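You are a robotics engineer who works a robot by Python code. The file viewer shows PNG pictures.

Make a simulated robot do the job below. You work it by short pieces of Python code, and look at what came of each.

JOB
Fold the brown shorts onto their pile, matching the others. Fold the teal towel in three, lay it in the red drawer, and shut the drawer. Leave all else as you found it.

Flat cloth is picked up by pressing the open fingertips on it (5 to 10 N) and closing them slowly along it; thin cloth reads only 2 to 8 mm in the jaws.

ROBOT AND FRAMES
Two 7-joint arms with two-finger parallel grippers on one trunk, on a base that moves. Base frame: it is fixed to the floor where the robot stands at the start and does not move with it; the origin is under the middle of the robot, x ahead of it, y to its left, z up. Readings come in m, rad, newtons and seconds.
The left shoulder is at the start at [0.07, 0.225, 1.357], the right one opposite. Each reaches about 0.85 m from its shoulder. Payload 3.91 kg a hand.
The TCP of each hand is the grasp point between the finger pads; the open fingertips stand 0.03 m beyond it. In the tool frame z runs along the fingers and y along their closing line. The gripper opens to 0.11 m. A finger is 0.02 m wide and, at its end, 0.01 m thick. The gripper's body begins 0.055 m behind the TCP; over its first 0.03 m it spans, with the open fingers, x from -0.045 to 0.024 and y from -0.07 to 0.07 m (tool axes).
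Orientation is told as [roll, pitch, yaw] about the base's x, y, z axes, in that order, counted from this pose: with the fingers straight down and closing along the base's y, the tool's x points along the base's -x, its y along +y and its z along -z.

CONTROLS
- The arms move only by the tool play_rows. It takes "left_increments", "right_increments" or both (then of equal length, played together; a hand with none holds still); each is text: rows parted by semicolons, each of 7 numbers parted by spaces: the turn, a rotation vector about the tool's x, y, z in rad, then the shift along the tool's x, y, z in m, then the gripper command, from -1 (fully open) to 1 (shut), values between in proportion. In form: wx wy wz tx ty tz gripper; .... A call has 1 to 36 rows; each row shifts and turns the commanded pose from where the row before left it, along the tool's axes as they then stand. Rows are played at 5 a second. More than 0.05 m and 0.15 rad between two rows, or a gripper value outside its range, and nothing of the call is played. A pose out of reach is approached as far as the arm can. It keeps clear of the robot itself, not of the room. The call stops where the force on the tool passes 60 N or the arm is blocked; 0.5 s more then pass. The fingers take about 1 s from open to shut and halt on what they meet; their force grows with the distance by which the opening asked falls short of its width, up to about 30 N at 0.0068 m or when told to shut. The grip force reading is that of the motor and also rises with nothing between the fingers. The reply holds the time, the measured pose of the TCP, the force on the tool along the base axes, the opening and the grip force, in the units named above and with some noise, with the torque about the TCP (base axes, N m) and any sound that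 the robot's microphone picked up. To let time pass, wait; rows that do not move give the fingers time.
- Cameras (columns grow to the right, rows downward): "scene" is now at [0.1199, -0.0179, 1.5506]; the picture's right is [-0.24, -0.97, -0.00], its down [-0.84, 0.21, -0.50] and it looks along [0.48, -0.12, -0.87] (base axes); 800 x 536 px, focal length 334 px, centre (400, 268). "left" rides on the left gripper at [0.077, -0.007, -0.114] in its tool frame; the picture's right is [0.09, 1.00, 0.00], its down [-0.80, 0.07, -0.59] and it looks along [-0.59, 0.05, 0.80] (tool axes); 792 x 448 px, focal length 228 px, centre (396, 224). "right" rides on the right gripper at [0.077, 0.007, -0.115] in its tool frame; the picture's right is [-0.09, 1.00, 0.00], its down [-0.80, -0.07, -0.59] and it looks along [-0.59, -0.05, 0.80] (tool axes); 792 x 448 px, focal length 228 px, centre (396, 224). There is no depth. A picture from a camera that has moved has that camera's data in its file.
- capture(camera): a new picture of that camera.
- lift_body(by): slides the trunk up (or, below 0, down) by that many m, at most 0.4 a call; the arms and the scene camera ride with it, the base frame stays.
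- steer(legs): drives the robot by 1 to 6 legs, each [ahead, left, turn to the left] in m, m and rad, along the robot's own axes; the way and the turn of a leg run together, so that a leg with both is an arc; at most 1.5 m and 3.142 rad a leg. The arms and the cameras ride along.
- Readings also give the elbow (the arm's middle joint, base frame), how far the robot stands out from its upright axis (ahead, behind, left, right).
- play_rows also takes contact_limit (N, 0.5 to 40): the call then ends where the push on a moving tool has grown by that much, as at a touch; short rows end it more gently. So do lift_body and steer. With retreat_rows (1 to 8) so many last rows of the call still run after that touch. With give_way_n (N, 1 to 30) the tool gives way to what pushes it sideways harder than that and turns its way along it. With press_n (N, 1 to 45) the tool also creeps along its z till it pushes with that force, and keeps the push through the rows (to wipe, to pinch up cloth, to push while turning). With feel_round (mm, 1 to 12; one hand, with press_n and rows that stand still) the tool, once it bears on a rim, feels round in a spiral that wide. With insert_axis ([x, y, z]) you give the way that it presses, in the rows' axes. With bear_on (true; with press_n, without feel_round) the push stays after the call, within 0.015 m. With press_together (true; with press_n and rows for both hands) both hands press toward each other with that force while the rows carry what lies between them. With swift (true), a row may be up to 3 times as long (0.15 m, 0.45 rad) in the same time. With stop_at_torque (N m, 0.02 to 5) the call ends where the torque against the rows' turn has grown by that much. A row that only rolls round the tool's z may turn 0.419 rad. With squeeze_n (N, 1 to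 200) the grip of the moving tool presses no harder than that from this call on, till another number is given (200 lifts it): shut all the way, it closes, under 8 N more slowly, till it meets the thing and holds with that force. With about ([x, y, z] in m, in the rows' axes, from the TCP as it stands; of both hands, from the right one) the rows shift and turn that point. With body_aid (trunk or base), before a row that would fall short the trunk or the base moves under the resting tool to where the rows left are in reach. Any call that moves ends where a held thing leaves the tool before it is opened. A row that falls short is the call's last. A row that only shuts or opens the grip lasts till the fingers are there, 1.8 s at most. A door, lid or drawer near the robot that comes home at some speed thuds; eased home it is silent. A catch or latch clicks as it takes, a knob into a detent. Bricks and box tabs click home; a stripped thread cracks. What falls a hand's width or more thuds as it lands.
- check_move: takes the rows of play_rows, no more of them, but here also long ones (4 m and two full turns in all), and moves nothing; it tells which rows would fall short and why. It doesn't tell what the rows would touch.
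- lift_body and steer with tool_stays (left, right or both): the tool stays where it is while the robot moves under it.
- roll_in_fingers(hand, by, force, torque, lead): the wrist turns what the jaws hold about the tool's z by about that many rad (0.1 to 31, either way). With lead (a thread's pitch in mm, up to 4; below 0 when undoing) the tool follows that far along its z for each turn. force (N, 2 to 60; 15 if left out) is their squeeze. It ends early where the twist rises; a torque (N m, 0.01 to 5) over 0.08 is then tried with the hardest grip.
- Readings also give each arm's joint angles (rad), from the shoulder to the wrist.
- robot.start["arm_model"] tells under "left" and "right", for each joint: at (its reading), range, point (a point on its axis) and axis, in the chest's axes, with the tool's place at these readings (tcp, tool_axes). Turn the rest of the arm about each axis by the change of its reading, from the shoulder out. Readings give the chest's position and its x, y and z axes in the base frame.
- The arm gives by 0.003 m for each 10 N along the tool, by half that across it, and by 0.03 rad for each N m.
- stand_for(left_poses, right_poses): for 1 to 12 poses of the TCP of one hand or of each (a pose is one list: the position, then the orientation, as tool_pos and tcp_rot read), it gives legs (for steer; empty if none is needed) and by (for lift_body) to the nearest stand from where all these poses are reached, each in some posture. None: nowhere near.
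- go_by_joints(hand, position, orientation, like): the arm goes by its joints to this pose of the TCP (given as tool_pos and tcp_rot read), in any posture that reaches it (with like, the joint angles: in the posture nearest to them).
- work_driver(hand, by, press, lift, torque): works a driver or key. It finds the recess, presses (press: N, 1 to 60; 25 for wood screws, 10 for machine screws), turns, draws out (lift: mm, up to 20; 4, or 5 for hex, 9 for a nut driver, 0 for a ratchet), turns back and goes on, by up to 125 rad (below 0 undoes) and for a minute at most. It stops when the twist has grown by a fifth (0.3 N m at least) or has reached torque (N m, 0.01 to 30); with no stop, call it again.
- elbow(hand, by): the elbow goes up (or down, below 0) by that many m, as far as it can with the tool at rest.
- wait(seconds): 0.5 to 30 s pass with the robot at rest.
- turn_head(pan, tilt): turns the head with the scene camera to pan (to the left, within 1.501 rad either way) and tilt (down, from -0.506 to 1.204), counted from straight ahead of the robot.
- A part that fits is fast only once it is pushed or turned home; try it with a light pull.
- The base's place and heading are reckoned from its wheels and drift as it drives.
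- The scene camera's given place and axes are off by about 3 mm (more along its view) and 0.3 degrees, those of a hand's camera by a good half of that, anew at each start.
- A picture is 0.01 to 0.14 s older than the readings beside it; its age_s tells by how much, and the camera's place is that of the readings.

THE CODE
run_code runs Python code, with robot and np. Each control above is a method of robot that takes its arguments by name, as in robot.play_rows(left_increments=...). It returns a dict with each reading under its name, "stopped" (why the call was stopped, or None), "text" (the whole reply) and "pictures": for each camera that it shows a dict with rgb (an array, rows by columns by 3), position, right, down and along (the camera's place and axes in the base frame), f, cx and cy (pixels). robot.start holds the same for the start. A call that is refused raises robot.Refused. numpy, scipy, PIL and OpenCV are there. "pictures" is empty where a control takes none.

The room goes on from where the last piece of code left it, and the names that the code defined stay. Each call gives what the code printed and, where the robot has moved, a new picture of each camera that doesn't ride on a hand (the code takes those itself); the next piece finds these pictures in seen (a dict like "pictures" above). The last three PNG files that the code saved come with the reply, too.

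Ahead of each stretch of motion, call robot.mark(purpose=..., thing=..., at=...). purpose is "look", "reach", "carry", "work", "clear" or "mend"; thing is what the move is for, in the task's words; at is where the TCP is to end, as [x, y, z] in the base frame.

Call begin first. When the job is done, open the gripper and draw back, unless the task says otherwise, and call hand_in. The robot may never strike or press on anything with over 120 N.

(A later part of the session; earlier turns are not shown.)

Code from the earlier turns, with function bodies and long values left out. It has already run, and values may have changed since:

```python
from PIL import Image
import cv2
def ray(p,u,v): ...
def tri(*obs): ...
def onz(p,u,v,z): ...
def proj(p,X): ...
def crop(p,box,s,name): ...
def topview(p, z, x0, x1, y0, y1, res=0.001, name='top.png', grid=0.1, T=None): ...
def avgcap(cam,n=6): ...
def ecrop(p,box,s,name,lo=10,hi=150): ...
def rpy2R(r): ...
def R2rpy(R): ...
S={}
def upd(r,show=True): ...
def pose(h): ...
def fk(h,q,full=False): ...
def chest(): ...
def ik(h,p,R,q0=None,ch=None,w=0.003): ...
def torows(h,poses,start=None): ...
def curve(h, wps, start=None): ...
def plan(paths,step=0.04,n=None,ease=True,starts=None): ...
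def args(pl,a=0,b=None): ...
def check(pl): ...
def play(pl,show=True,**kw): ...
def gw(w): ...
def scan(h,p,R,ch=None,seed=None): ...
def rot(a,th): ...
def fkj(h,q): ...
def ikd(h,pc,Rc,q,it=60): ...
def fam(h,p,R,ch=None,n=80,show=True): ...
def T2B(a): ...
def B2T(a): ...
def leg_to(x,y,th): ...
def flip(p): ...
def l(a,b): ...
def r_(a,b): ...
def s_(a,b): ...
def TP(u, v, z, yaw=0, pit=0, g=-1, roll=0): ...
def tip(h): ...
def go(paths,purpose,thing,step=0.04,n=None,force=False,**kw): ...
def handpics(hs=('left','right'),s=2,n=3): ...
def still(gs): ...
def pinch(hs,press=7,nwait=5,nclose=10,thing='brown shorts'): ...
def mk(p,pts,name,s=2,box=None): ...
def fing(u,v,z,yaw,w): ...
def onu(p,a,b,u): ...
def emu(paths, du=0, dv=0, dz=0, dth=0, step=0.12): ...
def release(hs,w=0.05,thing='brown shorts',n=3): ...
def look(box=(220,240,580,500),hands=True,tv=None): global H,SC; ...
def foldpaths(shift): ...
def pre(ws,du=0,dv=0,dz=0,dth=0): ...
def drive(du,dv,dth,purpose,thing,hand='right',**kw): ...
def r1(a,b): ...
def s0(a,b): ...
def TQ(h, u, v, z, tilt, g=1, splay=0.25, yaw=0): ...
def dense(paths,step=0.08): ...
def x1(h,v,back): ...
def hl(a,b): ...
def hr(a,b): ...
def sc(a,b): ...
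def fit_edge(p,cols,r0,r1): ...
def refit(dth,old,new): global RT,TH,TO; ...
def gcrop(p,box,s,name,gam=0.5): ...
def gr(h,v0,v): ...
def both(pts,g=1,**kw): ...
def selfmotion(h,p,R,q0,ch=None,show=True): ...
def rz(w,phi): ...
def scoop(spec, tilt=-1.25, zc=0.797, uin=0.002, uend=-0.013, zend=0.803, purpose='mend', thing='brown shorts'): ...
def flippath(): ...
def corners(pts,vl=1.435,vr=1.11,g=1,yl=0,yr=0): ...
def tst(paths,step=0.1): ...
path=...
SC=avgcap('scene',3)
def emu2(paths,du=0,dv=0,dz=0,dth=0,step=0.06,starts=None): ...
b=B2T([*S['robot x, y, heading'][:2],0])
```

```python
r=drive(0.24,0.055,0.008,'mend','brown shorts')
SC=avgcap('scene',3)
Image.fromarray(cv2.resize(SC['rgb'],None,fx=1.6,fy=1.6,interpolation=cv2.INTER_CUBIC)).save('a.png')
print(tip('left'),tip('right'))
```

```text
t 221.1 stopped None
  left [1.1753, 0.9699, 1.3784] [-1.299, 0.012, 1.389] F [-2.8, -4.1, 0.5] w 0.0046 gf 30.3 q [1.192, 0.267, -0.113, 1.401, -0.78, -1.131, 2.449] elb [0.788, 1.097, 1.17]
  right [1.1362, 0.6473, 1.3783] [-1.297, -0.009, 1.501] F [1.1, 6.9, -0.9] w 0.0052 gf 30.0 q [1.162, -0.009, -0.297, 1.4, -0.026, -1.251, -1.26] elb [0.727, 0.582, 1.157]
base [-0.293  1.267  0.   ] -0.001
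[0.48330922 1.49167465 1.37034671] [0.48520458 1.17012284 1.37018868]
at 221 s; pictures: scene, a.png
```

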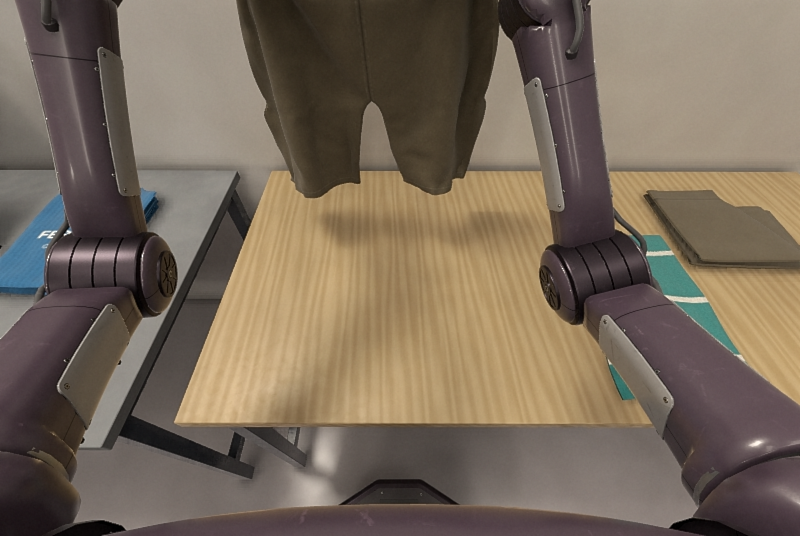

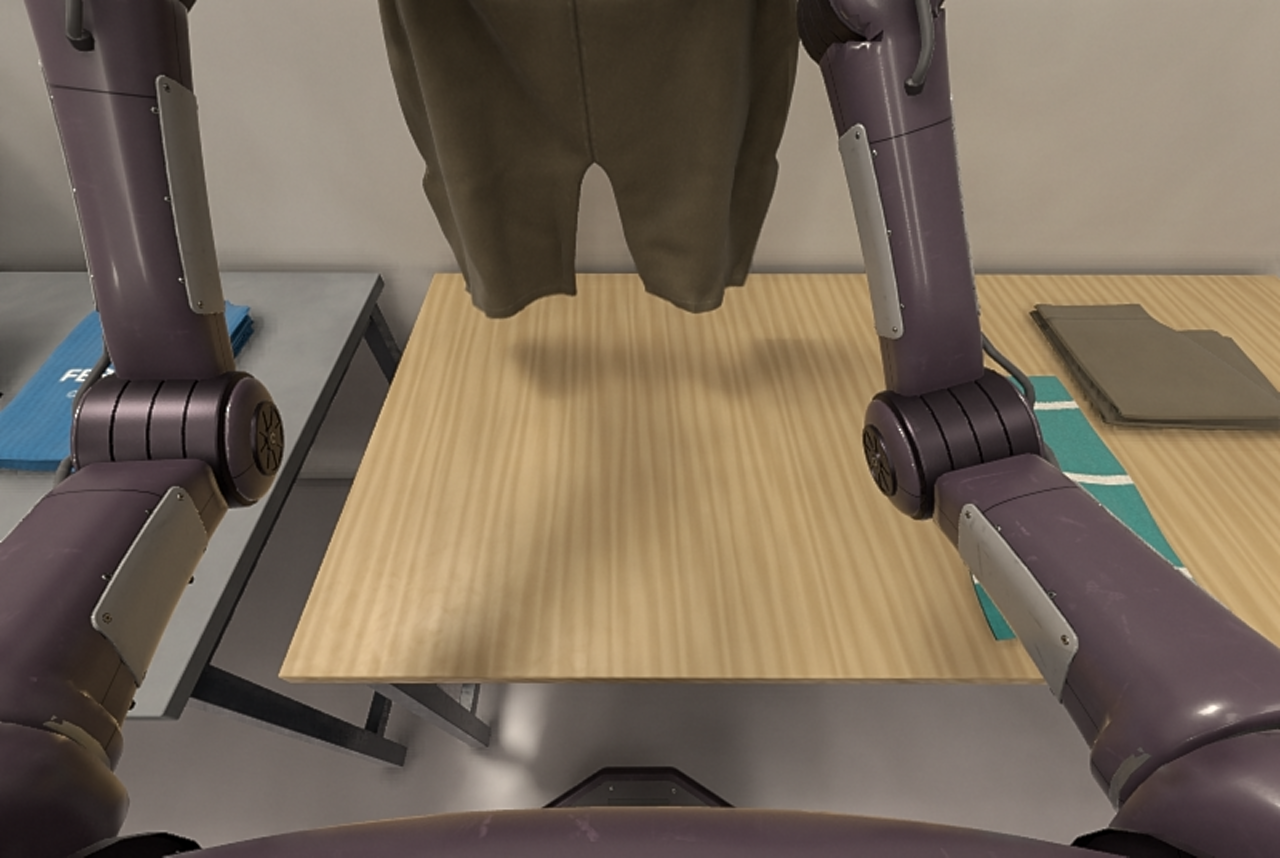

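```python
E=fit_edge(SC,range(220,600,60),410,436);print(E.round(4))
pts=[(0.595,1.325,-1.35),(0.53,1.275,-1.25),(0.41,1.195,-1.1),(0.28,1.08,-1.0),(0.15,0.94,-1.1)]
r=go(corners(pts,1.452,1.128),'mend','brown shorts',step=0.042)
SC=avgcap('scene',3)
Image.fromarray(cv2.resize(SC['rgb'],None,fx=1.6,fy=1.6,interpolation=cv2.INTER_CUBIC)).save('a.png')
H=handpics(s=1.0)
print(tip('left'),tip('right'))
```

```text
[[-0.0048  1.6007  0.8   ]
 [-0.0118  1.4884  0.8   ]
 [-0.0056  1.379   0.8   ]
 [-0.0064  1.2681  0.8   ]
 [-0.0068  1.1573  0.8   ]
 [-0.0074  1.0465  0.8   ]
 [-0.0074  0.9356  0.8   ]]
CHECK 19 rows: every row is in reach
t 227.7 stopped None
  left [0.8388, 0.9705, 0.9528] [-1.103, 0.021, 1.395] F [-2.1, -3.4, 1.3] w 0.0046 gf 29.8 q [-0.288, 0.929, -0.784, 2.379, 0.834, -0.689, 1.941] elb [0.493, 1.291, 1.071]
  right [0.7991, 0.648, 0.9527] [-1.1, -0.019, 1.487] F [2.2, 4.0, -0.4] w 0.0052 gf 30.2 q [0.094, 0.852, -1.225, 2.325, 1.147, -0.782, -1.347] elb [0.4439, 0.395, 1.048]
  ["left joints allow a turn about the tool's z of: [5.061, -1.571]", "right joints allow a turn about the tool's z of: [4.712, -1.745]"]
[0.14730351 1.44990654 0.93927537] [0.14857868 1.12797767 0.93909457]
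at 228 s; pictures: scene, a.png, left.png, right.png
```

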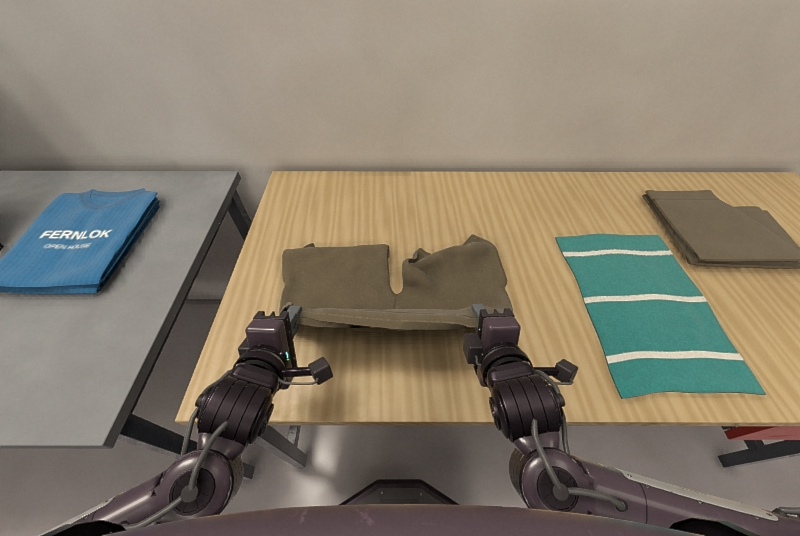

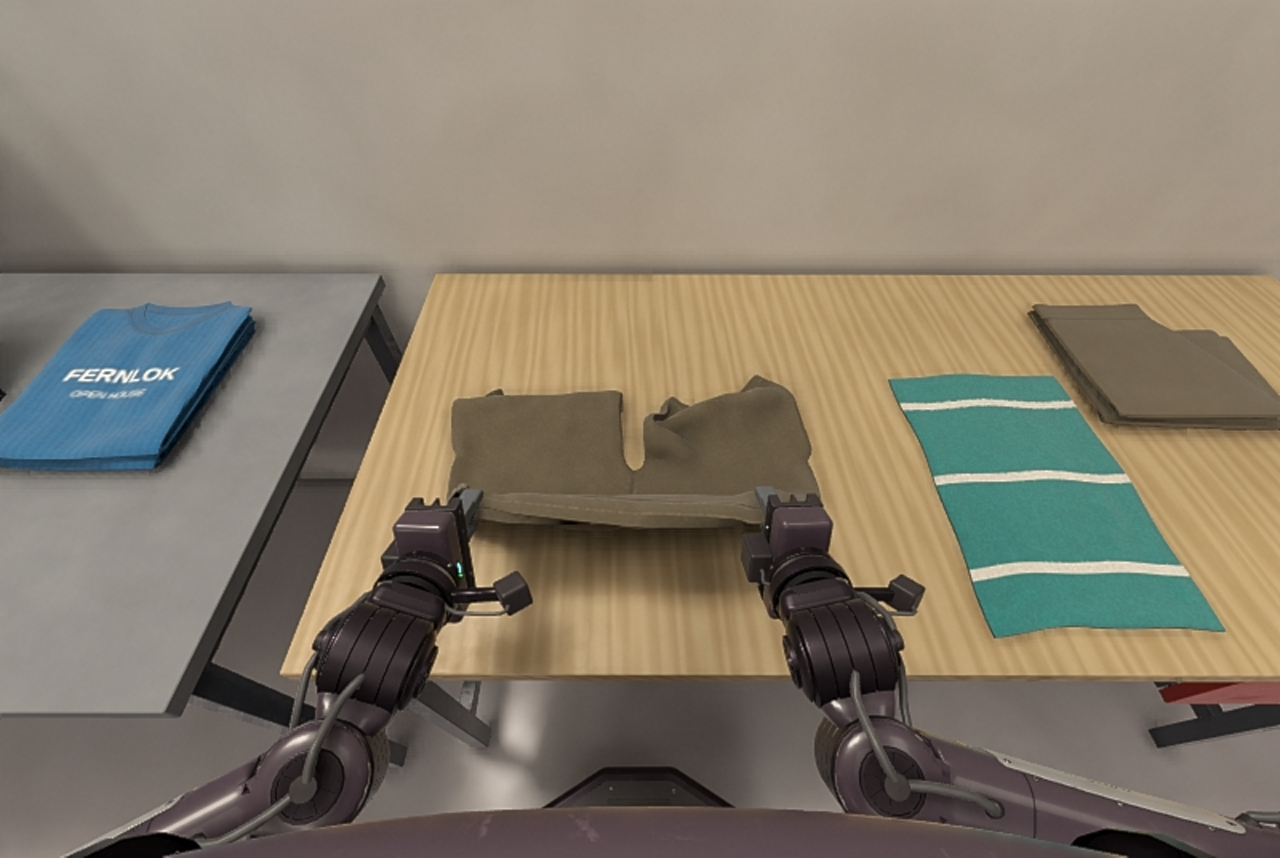

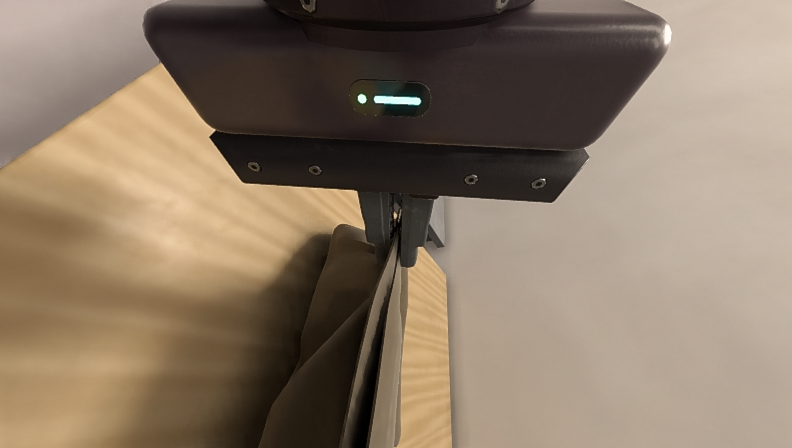

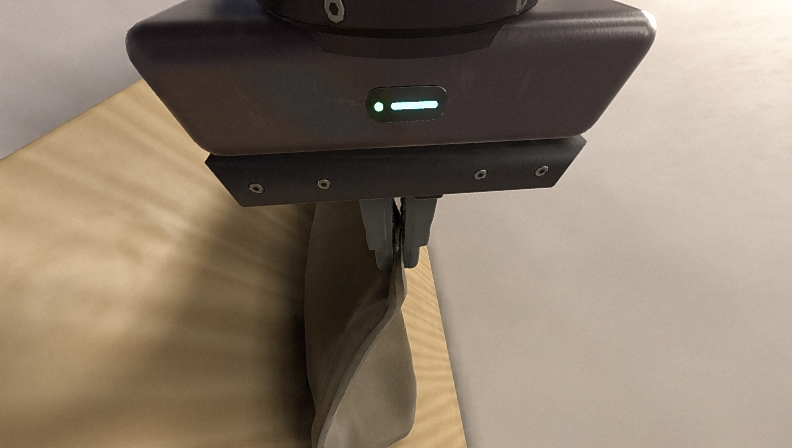

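```python
SC=avgcap('scene',5)
topview(SC,0.81,0.15,0.65,0.95,1.65,0.0006,'a.png',T=T2B)
ecrop(SC,(260,215,530,345),5,'b.png',10,170)
```

```text
at 228 s; pictures: a.png, b.png
```

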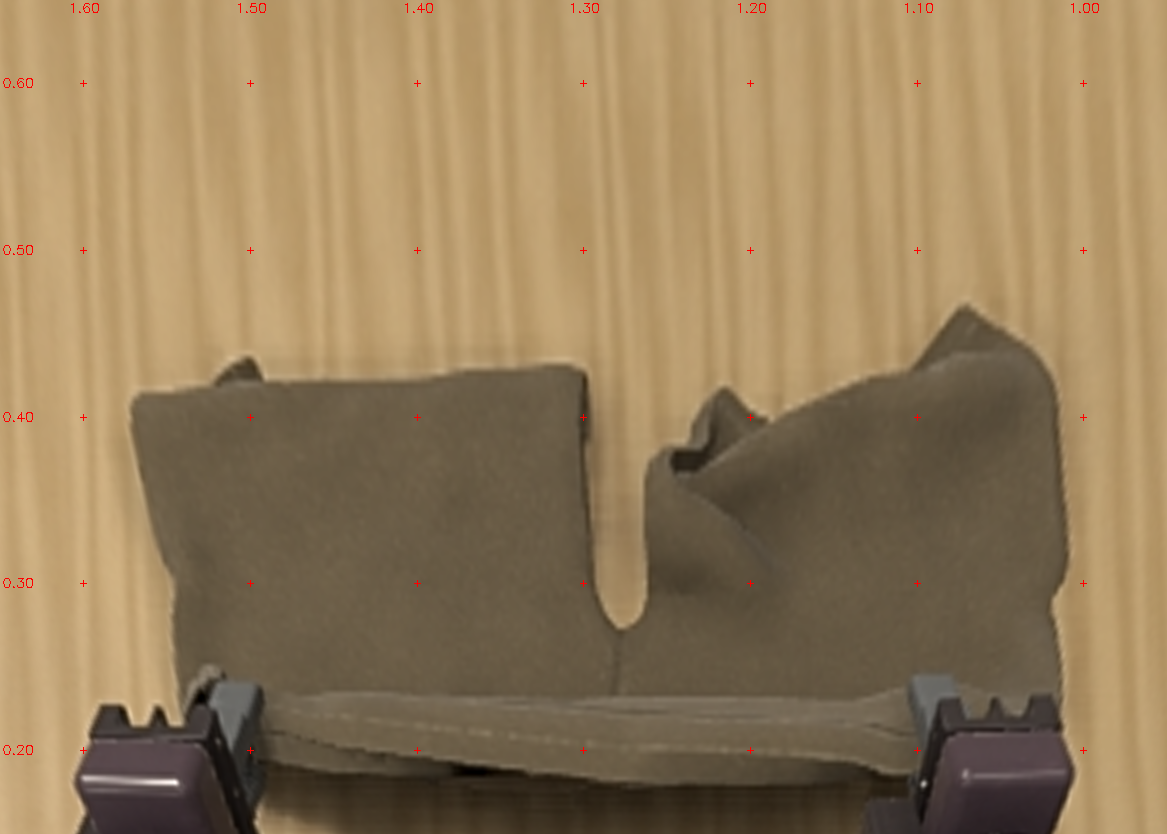

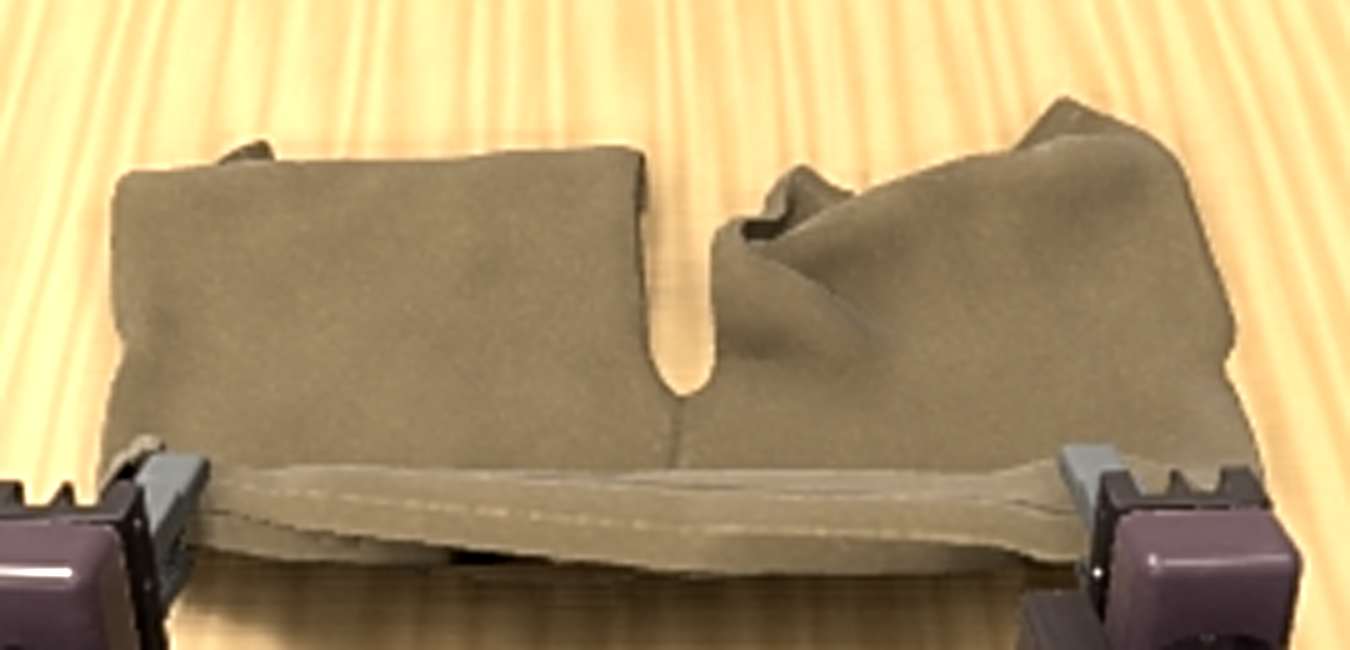

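```python
def chain(rows,start,L=0.46,N=16,mu=0.35,c=0.5,wf=12.,dt=0.001,T_extra=1.0,zf=0.803):
    # rows: absolute (u,z) every 0.2 s
    P=np.vstack([start,rows]);tt=np.arange(len(P))*0.2
    l=L/N;x=np.array([[start[0],start[1]-i*l] for i in range(N+1)],float);v=np.zeros_like(x)
    h=np.array(start,float);hv=np.zeros(2);log=[];td=None
    for k in range(int((tt[-1]+T_extra)/dt)):
        t=k*dt;aim=np.array([np.interp(t,tt,P[:,0]),np.interp(t,tt,P[:,1])])
        hv+=dt*(wf*wf*(aim-h)-2*wf*hv);h+=dt*hv
        v[:,1]-=9.81*dt;v*=1-c*dt
        p=x+v*dt;p[0]=h;pen=np.zeros(N+1)
        for it in range(6):
            for par in (0,1):
                i=np.arange(par,N,2);d=p[i+1]-p[i];n=np.linalg.norm(d,axis=1,keepdims=True);cor=(n-l)*d/n
                w0=np.where(i==0,0.,0.5)[:,None];p[i]+=w0*cor;p[i+1]-=(1-w0)*cor
            q=np.clip(zf-p[:,1],0,None);p[:,1]+=q;pen+=q
        du=p[:,0]-x[:,0];p[:,0]-=np.sign(du)*np.minimum(abs(du),mu*pen);p[0]=h
        v=(p-x)/dt;x=p
        if td is None and pen.max()>0:
            d=x[-1]-x[-4];td=(t,np.degrees(np.arctan2(d[0],-d[1])),x[-1,0],v[-1,0],h.copy())
        if k%50==0: log.append(x.copy())
    return np.array(log),td
def drawch(logs,name='a.png'):
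    ims=[]
    for log in logs:
        im=np.full((420,560,3),255,np.uint8);f=lambda q:(int((q[0]+0.05)*600),int((1.45-q[1])*600))
        cv2.line(im,f((0,0.8)),f((0.77,0.8)),(0,0,0),1);cv2.line(im,f((0.8,0.8)),f((0.8,1.4)),(0,0,0),1)
        for k,x in enumerate(log[::2]):
            cv2.polylines(im,[np.array([f(q) for q in x])],False,(int(255*k/(len(log)/2)),80,int(255-255*k/(len(log)/2))),1,cv2.LINE_AA)
        ims.append(im)
    while len(ims)%2: ims.append(ims[0]*0)
    Image.fromarray(np.vstack([np.hstack(ims[i:i+2]) for i in range(0,len(ims),2)])).save(name)
cands={
 'A':((0.30,1.34),[(0.38,1.34),(0.47,1.34),(0.54,1.33),(0.46,1.24),(0.37,1.13),(0.28,1.03),(0.21,0.96),(0.17,0.93)]),
 'B':((0.28,1.34),[(0.40,1.34),(0.52,1.33),(0.46,1.25),(0.37,1.14),(0.28,1.03),(0.21,0.96),(0.17,0.93)]),
 'C':((0.25,1.34),[(0.35,1.34),(0.46,1.34),(0.55,1.32),(0.47,1.20),(0.38,1.08),(0.28,0.99),(0.21,0.94),(0.17,0.92)]),
 'D':((0.34,1.34),[(0.40,1.34),(0.47,1.34),(0.53,1.32),(0.46,1.24),(0.38,1.15),(0.30,1.06),(0.22,0.98),(0.17,0.93)])}
logs=[]
for k,(st,rows) in cands.items():
    log,td=chain(np.array(rows),np.array(st));logs.append(log)
    print(k,'td',np.round(td[:4],2),td[4].round(2),'max u',log[...,0].max().round(3),'final hem',log[-1,-1].round(3),'mono',(np.diff(log[-1,:,0])>-0.003).all())
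drawch(logs)
```

```text
A td [ 1.1  59.31  0.66 -0.32] [0.4  1.16] max u 0.686 final hem [0.488 0.803] mono False
B td [ 0.97 67.23  0.66 -0.28] [0.37 1.14] max u 0.684 final hem [0.501 0.803] mono False
C td [ 1.06 63.41  0.72 -0.34] [0.42 1.14] max u 0.724 final hem [0.531 0.803] mono True
D td [ 1.050e+00  4.476e+01  6.500e-01 -2.000e-02] [0.42 1.2 ] max u 0.646 final hem [0.499 0.803] mono False
at 228 s; pictures: a.png
```

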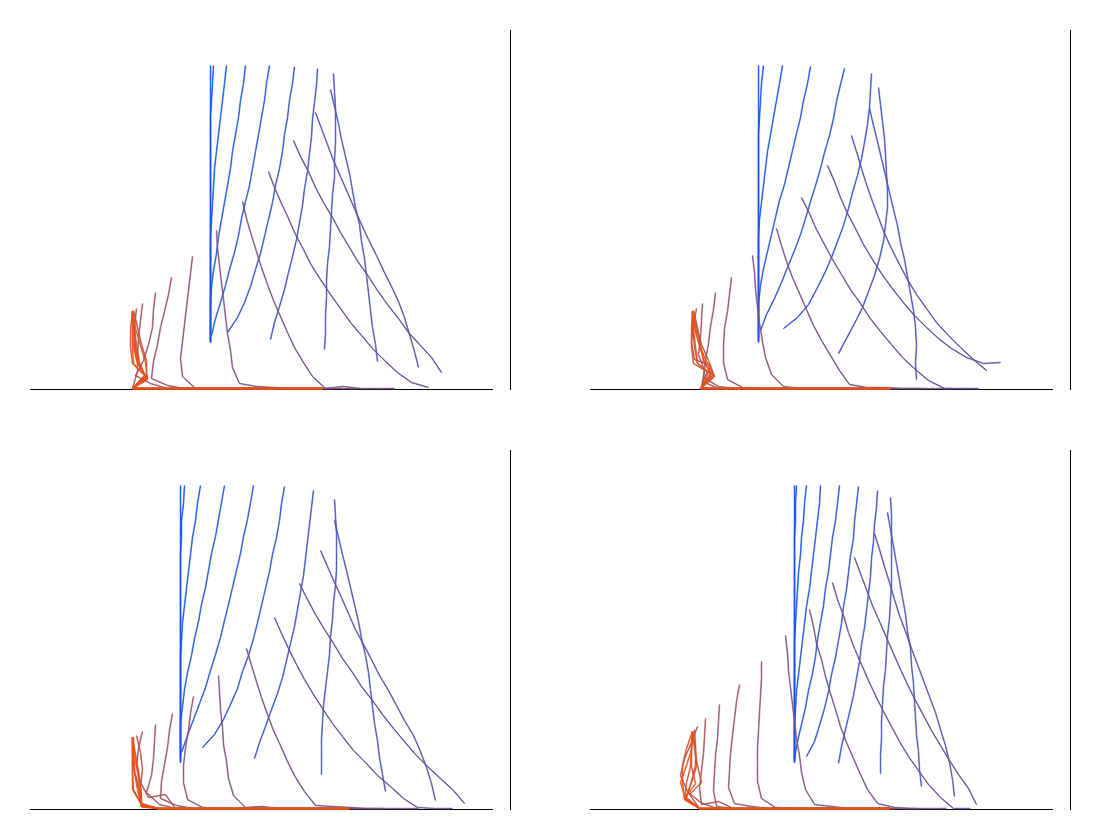

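```python
def absrows(pts,vl=1.452,vr=1.128):
    return corners(pts,vl,vr)
sw=[(0.37,1.35,-1.5),(0.47,1.35,-1.45),(0.555,1.33,-1.35),(0.48,1.215,-1.2),(0.385,1.10,-1.1),(0.28,1.005,-1.1),(0.18,0.94,-1.1),(0.11,0.90,-1.15),(0.08,0.885,-1.15)]
for c_ in [0.3,1.5]:
    log,td=chain(np.array(sw)[:,:2],np.array((0.28,1.35)),c=c_,L=0.475)
    print('td',np.round(td[:4],2),td[4].round(2),'max u',log[...,0].max().round(3),'final hem',log[-1,-1].round(3));logs=[log] if c_<1 else logs+[log]
drawch(logs)
for tl in [-1.4,-1.5,-1.6,-1.7]:
    lift=[(0.20,1.05,-1.2),(0.26,1.22,(tl-1.3)/2),(0.28,1.35,tl)]
    pl=plan(absrows(lift),step=0.06)
    A=absrows(sw)
    print(tl,robot.check_move(**{h+'_increments':';'.join(torows(h,pl[h]+A[h])) for h in pl})['text'][:400])
```

```text
td [ 1.04 54.37  0.73 -0.09] [0.44 1.17] max u 0.729 final hem [0.523 0.803]
td [0.85 1.14 0.57 0.49] [0.51 1.27] max u 0.664 final hem [0.452 0.803]
-1.4 every row is in reach
-1.5 every row is in reach
-1.6 every row is in reach
-1.7 every row is in reach
at 228 s; pictures: scene, a.png
```

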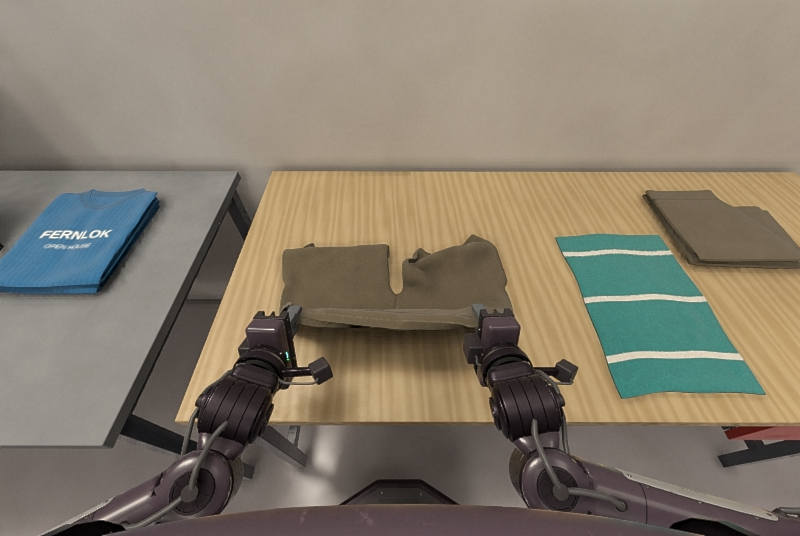

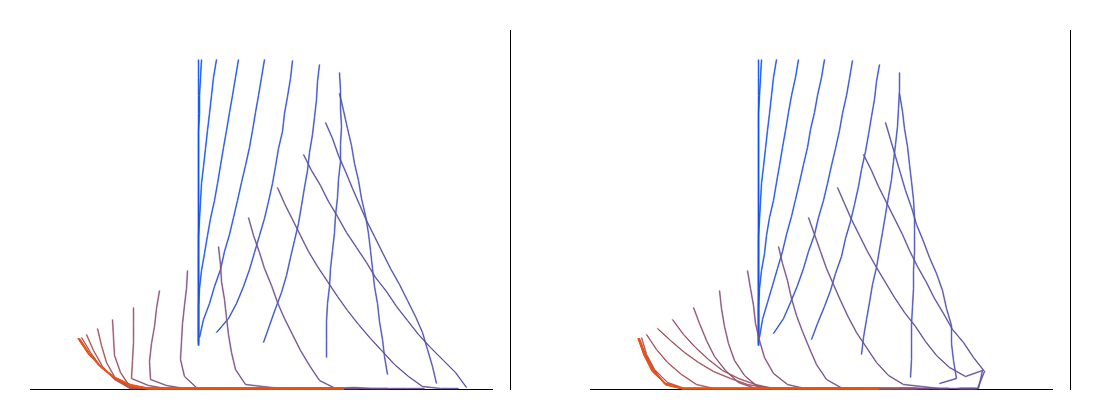

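```python
def retime(st,rows,k):
    P=np.vstack([st,rows]);t=np.arange(len(P))*k;tn=np.arange(1,np.ceil(t[-1])+1)
    return np.stack([np.interp(tn,t,P[:,0]),np.interp(tn,t,P[:,1])],1)
cands={'E':((0.28,1.38),[(0.37,1.385),(0.47,1.39),(0.56,1.385),(0.48,1.28),(0.385,1.17),(0.28,1.07),(0.18,0.98),(0.11,0.92),(0.08,0.89)]),
       'F':((0.28,1.36),[(0.37,1.36),(0.47,1.365),(0.57,1.36),(0.465,1.27),(0.36,1.17),(0.26,1.07),(0.17,0.98),(0.11,0.92),(0.08,0.89)]),
       'G':((0.28,1.36),[(0.35,1.36),(0.45,1.365),(0.56,1.365),(0.50,1.29),(0.40,1.185),(0.30,1.08),(0.20,0.99),(0.12,0.925),(0.08,0.89)])}
logs=[]
for k,(st,rows) in cands.items():
    for c_,L_,ts in [(0.3,0.46,1),(1.5,0.485,1),(3,0.475,1),(1,0.475,1.3)]:
        log,td=chain(retime(np.array(st),np.array(rows),ts),np.array(st),c=c_,L=L_,dt=0.002,T_extra=0.5)
        print(k,c_,L_,ts,'td',np.round(td[:4],2),td[4].round(2),'max u',log[...,0].max().round(3),'final hem',log[-1,-1].round(3),(np.diff(log[-1,:,0])>-0.003).all())
```

```text
E 0.3 0.46 1 td [ 1.18 60.49  0.64 -0.66] [0.37 1.16] max u 0.731 final hem [0.41  0.803] False
E 1.5 0.485 1 td [ 1.11 54.51  0.67 -0.15] [0.41 1.2 ] max u 0.675 final hem [0.516 0.803] True
E 3 0.475 1 td [ 1.   10.6   0.6   0.36] [0.46 1.26] max u 0.622 final hem [0.46  0.803] False
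E 1 0.475 1.3 td [ 1.33 45.49  0.62 -0.34] [0.43 1.23] max u 0.663 final hem [0.495 0.803] True
F 0.3 0.46 1 td [ 1.19 65.88  0.61 -0.86] [0.35 1.15] max u 0.738 final hem [0.384 0.803] False
F 1.5 0.485 1 td [ 1.15 63.86  0.65 -0.58] [0.37 1.18] max u 0.678 final hem [0.494 0.803] True
F 3 0.475 1 td [ 1.   14.32  0.6   0.52] [0.44 1.25] max u 0.619 final hem [0.524 0.803] True
F 1 0.475 1.3 td [ 1.34 51.56  0.61 -0.52] [0.41 1.22] max u 0.672 final hem [0.462 0.803] False
G 0.3 0.46 1 td [ 1.21 57.06  0.65 -0.55] [0.38 1.16] max u 0.729 final hem [0.424 0.803] False
G 1.5 0.485 1 td [ 1.14 53.63  0.68 -0.25] [0.41 1.2 ] max u 0.686 final hem [0.526 0.803] True
G 3 0.475 1 td [1.   6.62 0.59 0.59] [0.47 1.26] max u 0.619 final hem [0.458 0.803] False
G 1 0.475 1.3 td [ 1.35 42.83  0.63 -0.28] [0.44 1.23] max u 0.668 final hem [0.505 0.803] True
at 228 s; pictures: none, as the robot has not moved
```

```python
import time
r=go(corners([(0.20,1.05,-1.2),(0.26,1.22,-1.35),(0.28,1.38,-1.4)],1.452,1.128),'mend','brown shorts',step=0.04)
fr=[]
for i in range(10):
    c_=robot.capture(camera='scene');fr.append((c_.get('time'),c_['pictures']['scene']['rgb']));time.sleep(0.12)
print([f[0] for f in fr])
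ims=[f[1][60:340,240:540] for f in fr]
Image.fromarray(np.vstack([np.hstack(ims[:5]),np.hstack(ims[5:])])).save('b.png')
SC=avgcap('scene',3)
Image.fromarray(cv2.resize(SC['rgb'],None,fx=1.6,fy=1.6,interpolation=cv2.INTER_CUBIC)).save('a.png')
```

```text
CHECK 14 rows: every row is in reach
t 231.1 stopped None
  left [0.9708, 0.9549, 1.3855] [-1.395, 0.009, 1.389] F [-2.3, -4.7, -0.3] w 0.0046 gf 29.9 q [0.819, -0.154, 0.066, 2.231, -0.482, -1.655, 1.911] elb [0.726, 0.982, 1.071]
  right [0.9273, 0.6309, 1.3845] [-1.394, -0.012, 1.499] F [2.1, 6.4, -2.8] w 0.0052 gf 30.7 q [0.92, 0.237, -0.44, 2.21, 0.51, -1.663, -1.581] elb [0.679, 0.516, 1.096]
  ["left joints allow a turn about the tool's z of: [1.222, -1.92]", "right joints allow a turn about the tool's z of: [1.047, -2.269]"]
[None, None, None, None, None, None, None, None, None, None]
at 233 s; pictures: scene, b.png, a.png
```

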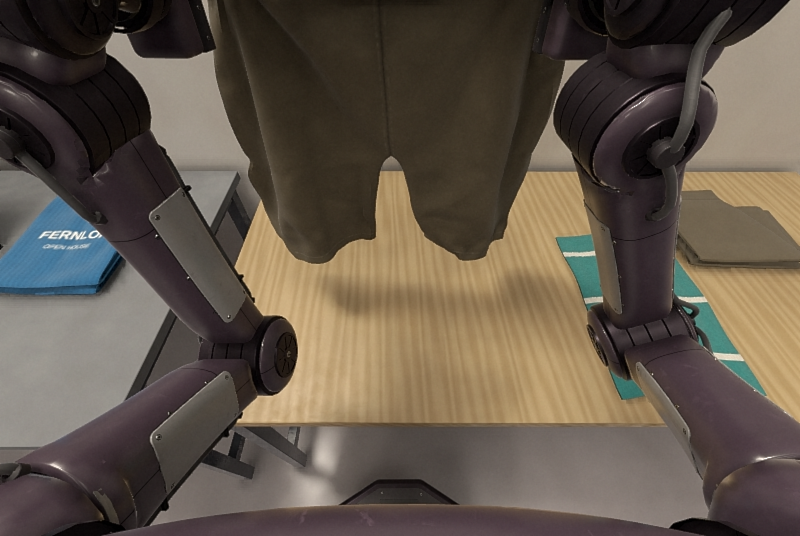

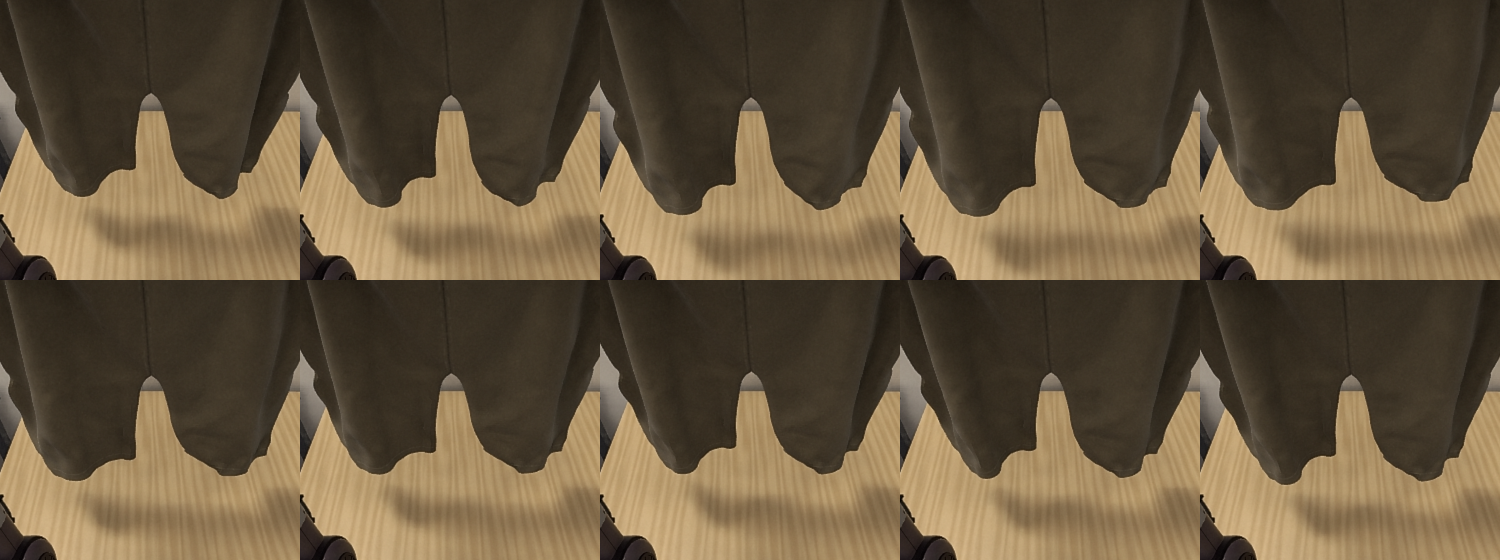

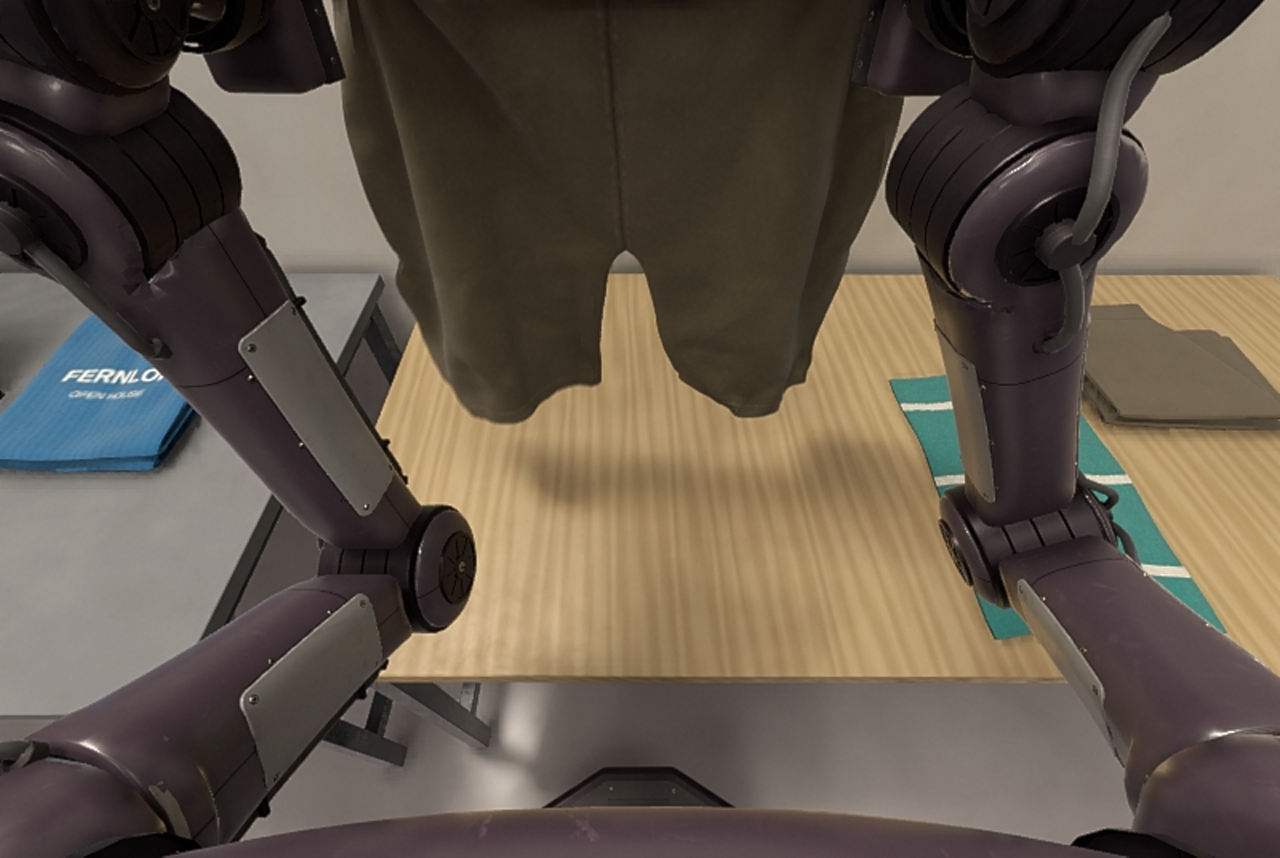

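```python
sw=[(0.37,1.38,-1.45),(0.47,1.38,-1.45),(0.56,1.37,-1.4),(0.48,1.265,-1.25),(0.385,1.155,-1.15),(0.28,1.055,-1.1),(0.18,0.97,-1.1),(0.115,0.915,-1.15),(0.075,0.885,-1.15),(0.06,0.875,-1.15)]
A=corners(sw,1.452,1.128)
kw={h+'_increments':';'.join(torows(h,A[h])) for h in A}
c_=robot.check_move(**kw);print(c_['text'])
if 'every row' in c_['text']:
    robot.mark(purpose='mend',thing='brown shorts',at=[float(x) for x in A['left'][-1][0]])
    t0=S['time'];r=upd(robot.play_rows(**kw,swift=True));print(r['text'][:200])
    SC=avgcap('scene',4)
    topview(SC,0.81,0.0,0.70,0.92,1.68,0.0007,'a.png',T=T2B)
    print(tip('left'),tip('right'))
```

```text
every row is in reach
t 238.4 stopped None
  left [0.7499, 0.9829, 0.8865] [-1.155, 0.019, 1.402] F [-2.1, -1.4, 0.7] w 0.0041 gf 30.0 q [-0.642, 0.831, -0.803, 2.274, 0.956, -0.236, 1.841] elb [0.415, 1.281, 1.08]
  right [0.7123, 0.66, 0.8872] [-1.157, -0.017, 1.489] F [3.6, 3.5, 0.4] w 0.0052 gf 30.3 q [-0.815, 0.442, -0.593, 2.265, 0.67, -0.157, -1.56] elb [0.242, 0.517, 1.057]
  ["left joints allow a turn about the tool's z of: [4.887, -1.222]", "right joints allow a turn about the tool's z of: [3.665, -1.571]"]
time: 238.4
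left_tool_pos: [0.7499, 0.9829, 0.8865]
left_tcp_rot: [-1.155, 0.019, 1.402]
left_ft_force: [-2.1, -1.4, 0.7]
left_moment: [-0.06, -0.22, -0.14]
left_grip_width: 0.0041
left_grasp_force: 3
[0.05822862 1.45120432 0.87438463] [0.06168891 1.12896352 0.8751391 ]
at 238 s; pictures: scene, a.png
```

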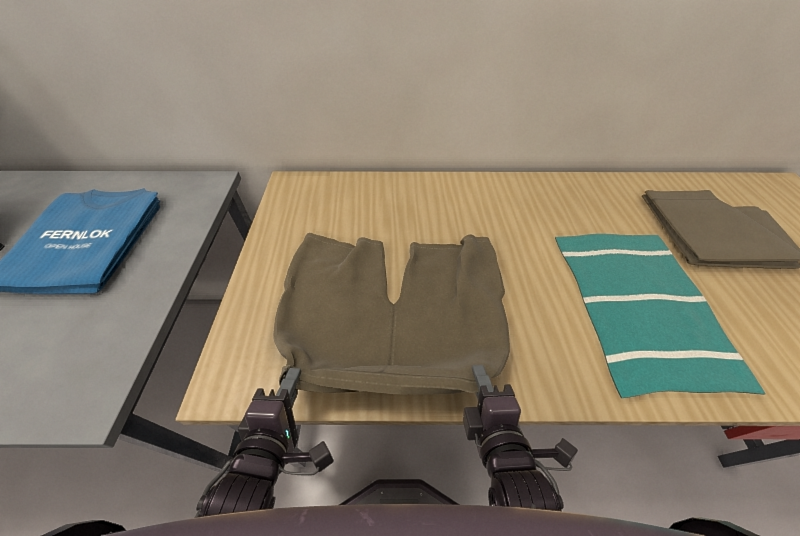

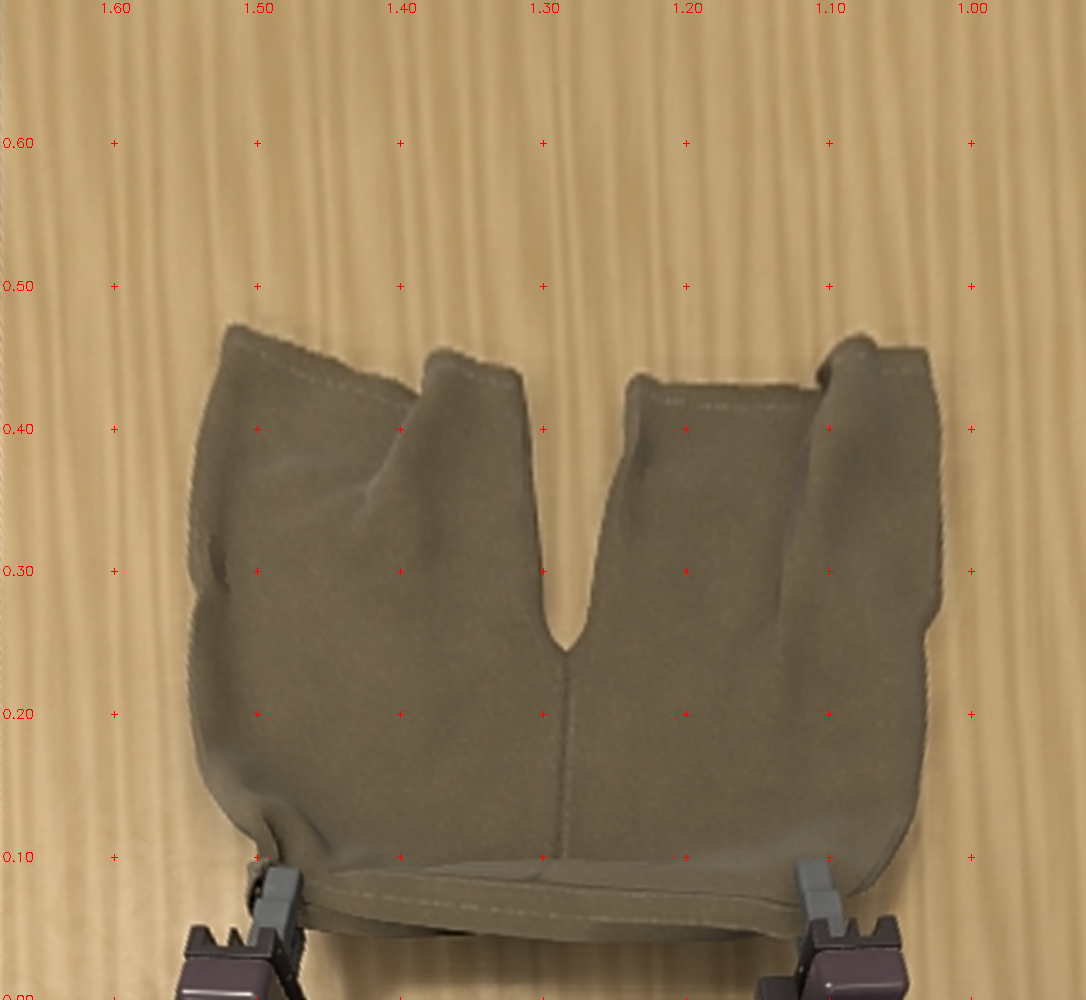

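```python
r=go(corners([(0.01,0.84,-1.2),(-0.024,0.809,-1.2)],1.453,1.127),'mend','brown shorts',step=0.025)
if r and not r['stopped']:
    SC=avgcap('scene',4)
    topview(SC,0.805,-0.12,0.58,0.92,1.68,0.0007,'a.png',T=T2B)
    H=handpics(s=1.0)
    print(tip('left'),tip('right'))
```

```text
CHECK 7 rows: every row is in reach
t 240.2 stopped None
  left [0.6672, 0.9939, 0.821] [-1.202, 0.018, 1.393] F [-2.2, -3.9, 1.9] w 0.0043 gf 30.3 q [-0.764, 0.752, -0.89, 2.025, 1.04, 0.106, 1.941] elb [0.379, 1.267, 1.084]
  right [0.6267, 0.6696, 0.821] [-1.204, -0.019, 1.494] F [2.4, 5.2, -0.8] w 0.0052 gf 30.4 q [-0.948, 0.452, -0.642, 2.035, 0.73, 0.216, -1.429] elb [0.217, 0.518, 1.085]
  ["left joints allow a turn about the tool's z of: [5.061, -1.396]", "right joints allow a turn about the tool's z of: [4.538, -1.745]"]
[-0.02467186  1.45144401  0.81018696] [-0.02391     1.12785041  0.81024314]
at 240 s; pictures: scene, a.png, left.png, right.png
```

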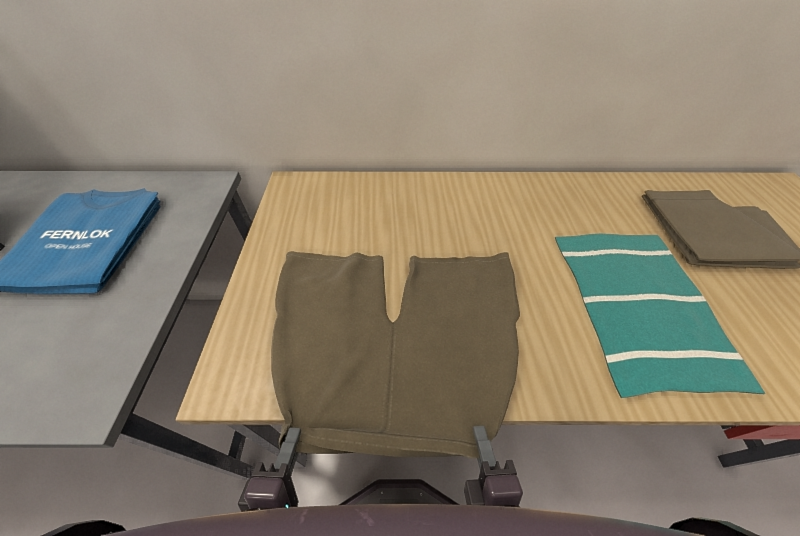

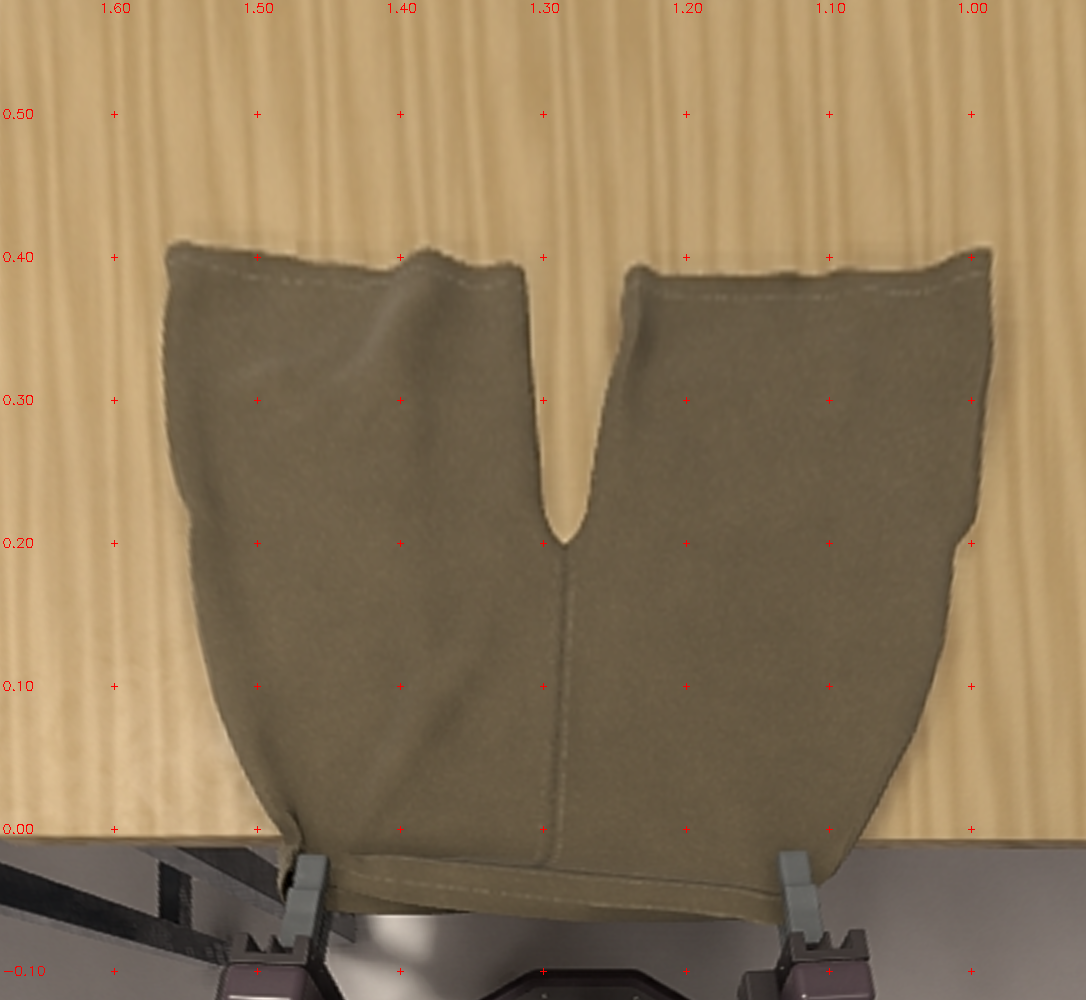

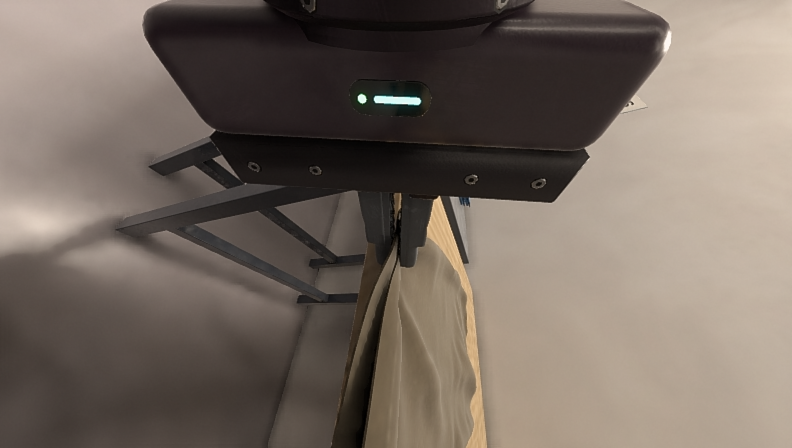

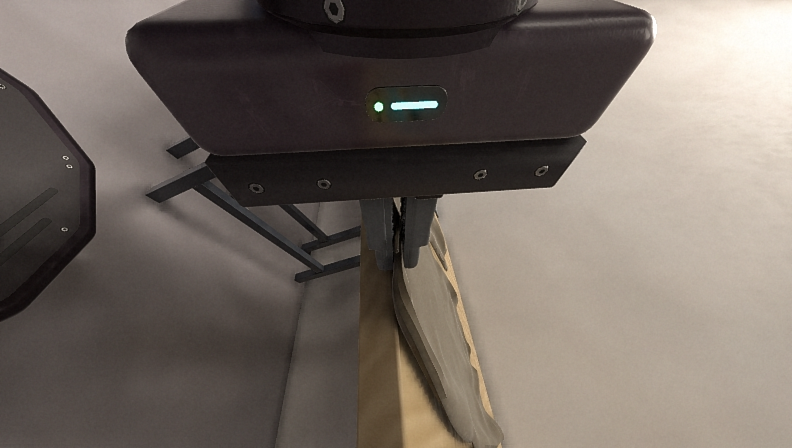

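```python
g4=gw(0.04)
Lp=[rz(TQ('left',u,v,z,t,g4,splay=0.05),-np.pi) for u,v,z,t in [(-0.04,1.49,0.812,-1.15),(-0.04,1.54,0.83,-1.05),(-0.01,1.55,0.90,-0.85)]]
Rp=[TQ('right',u,v,z,t,g4,splay=0.05) for u,v,z,t in [(-0.04,1.09,0.812,-1.15),(-0.04,1.04,0.83,-1.05),(-0.01,1.03,0.90,-0.85)]]
print(tst({'left':Lp,'right':Rp}))
if 'every row' in tst({'left':Lp,'right':Rp}):
    release(['left','right'],0.04,n=3)
    r=go({'left':Lp,'right':Rp},'clear','brown shorts',step=0.03)
    SC=avgcap('scene',4)
    topview(SC,0.805,-0.12,0.58,0.92,1.68,0.0007,'a.png',T=T2B)
    H=handpics(s=1.0)
```

```text
left hand would fall short: row 7 (row 7: joint 1, 4 at its end (1 is at the shoulder); short by 0.009 m and 0.017 rad; the last pose is in reach with the trunk moved by 0.05 m; with body_aid the robot looks for a place from which the rows are in reach)
right hand would fall short: row 7 (row 7: joint 4 at its end (1 is at the shoulder); short by 0.015 m and 0.035 rad; the last pose is in reach with the trunk moved b
at 240 s; pictures: scene
```

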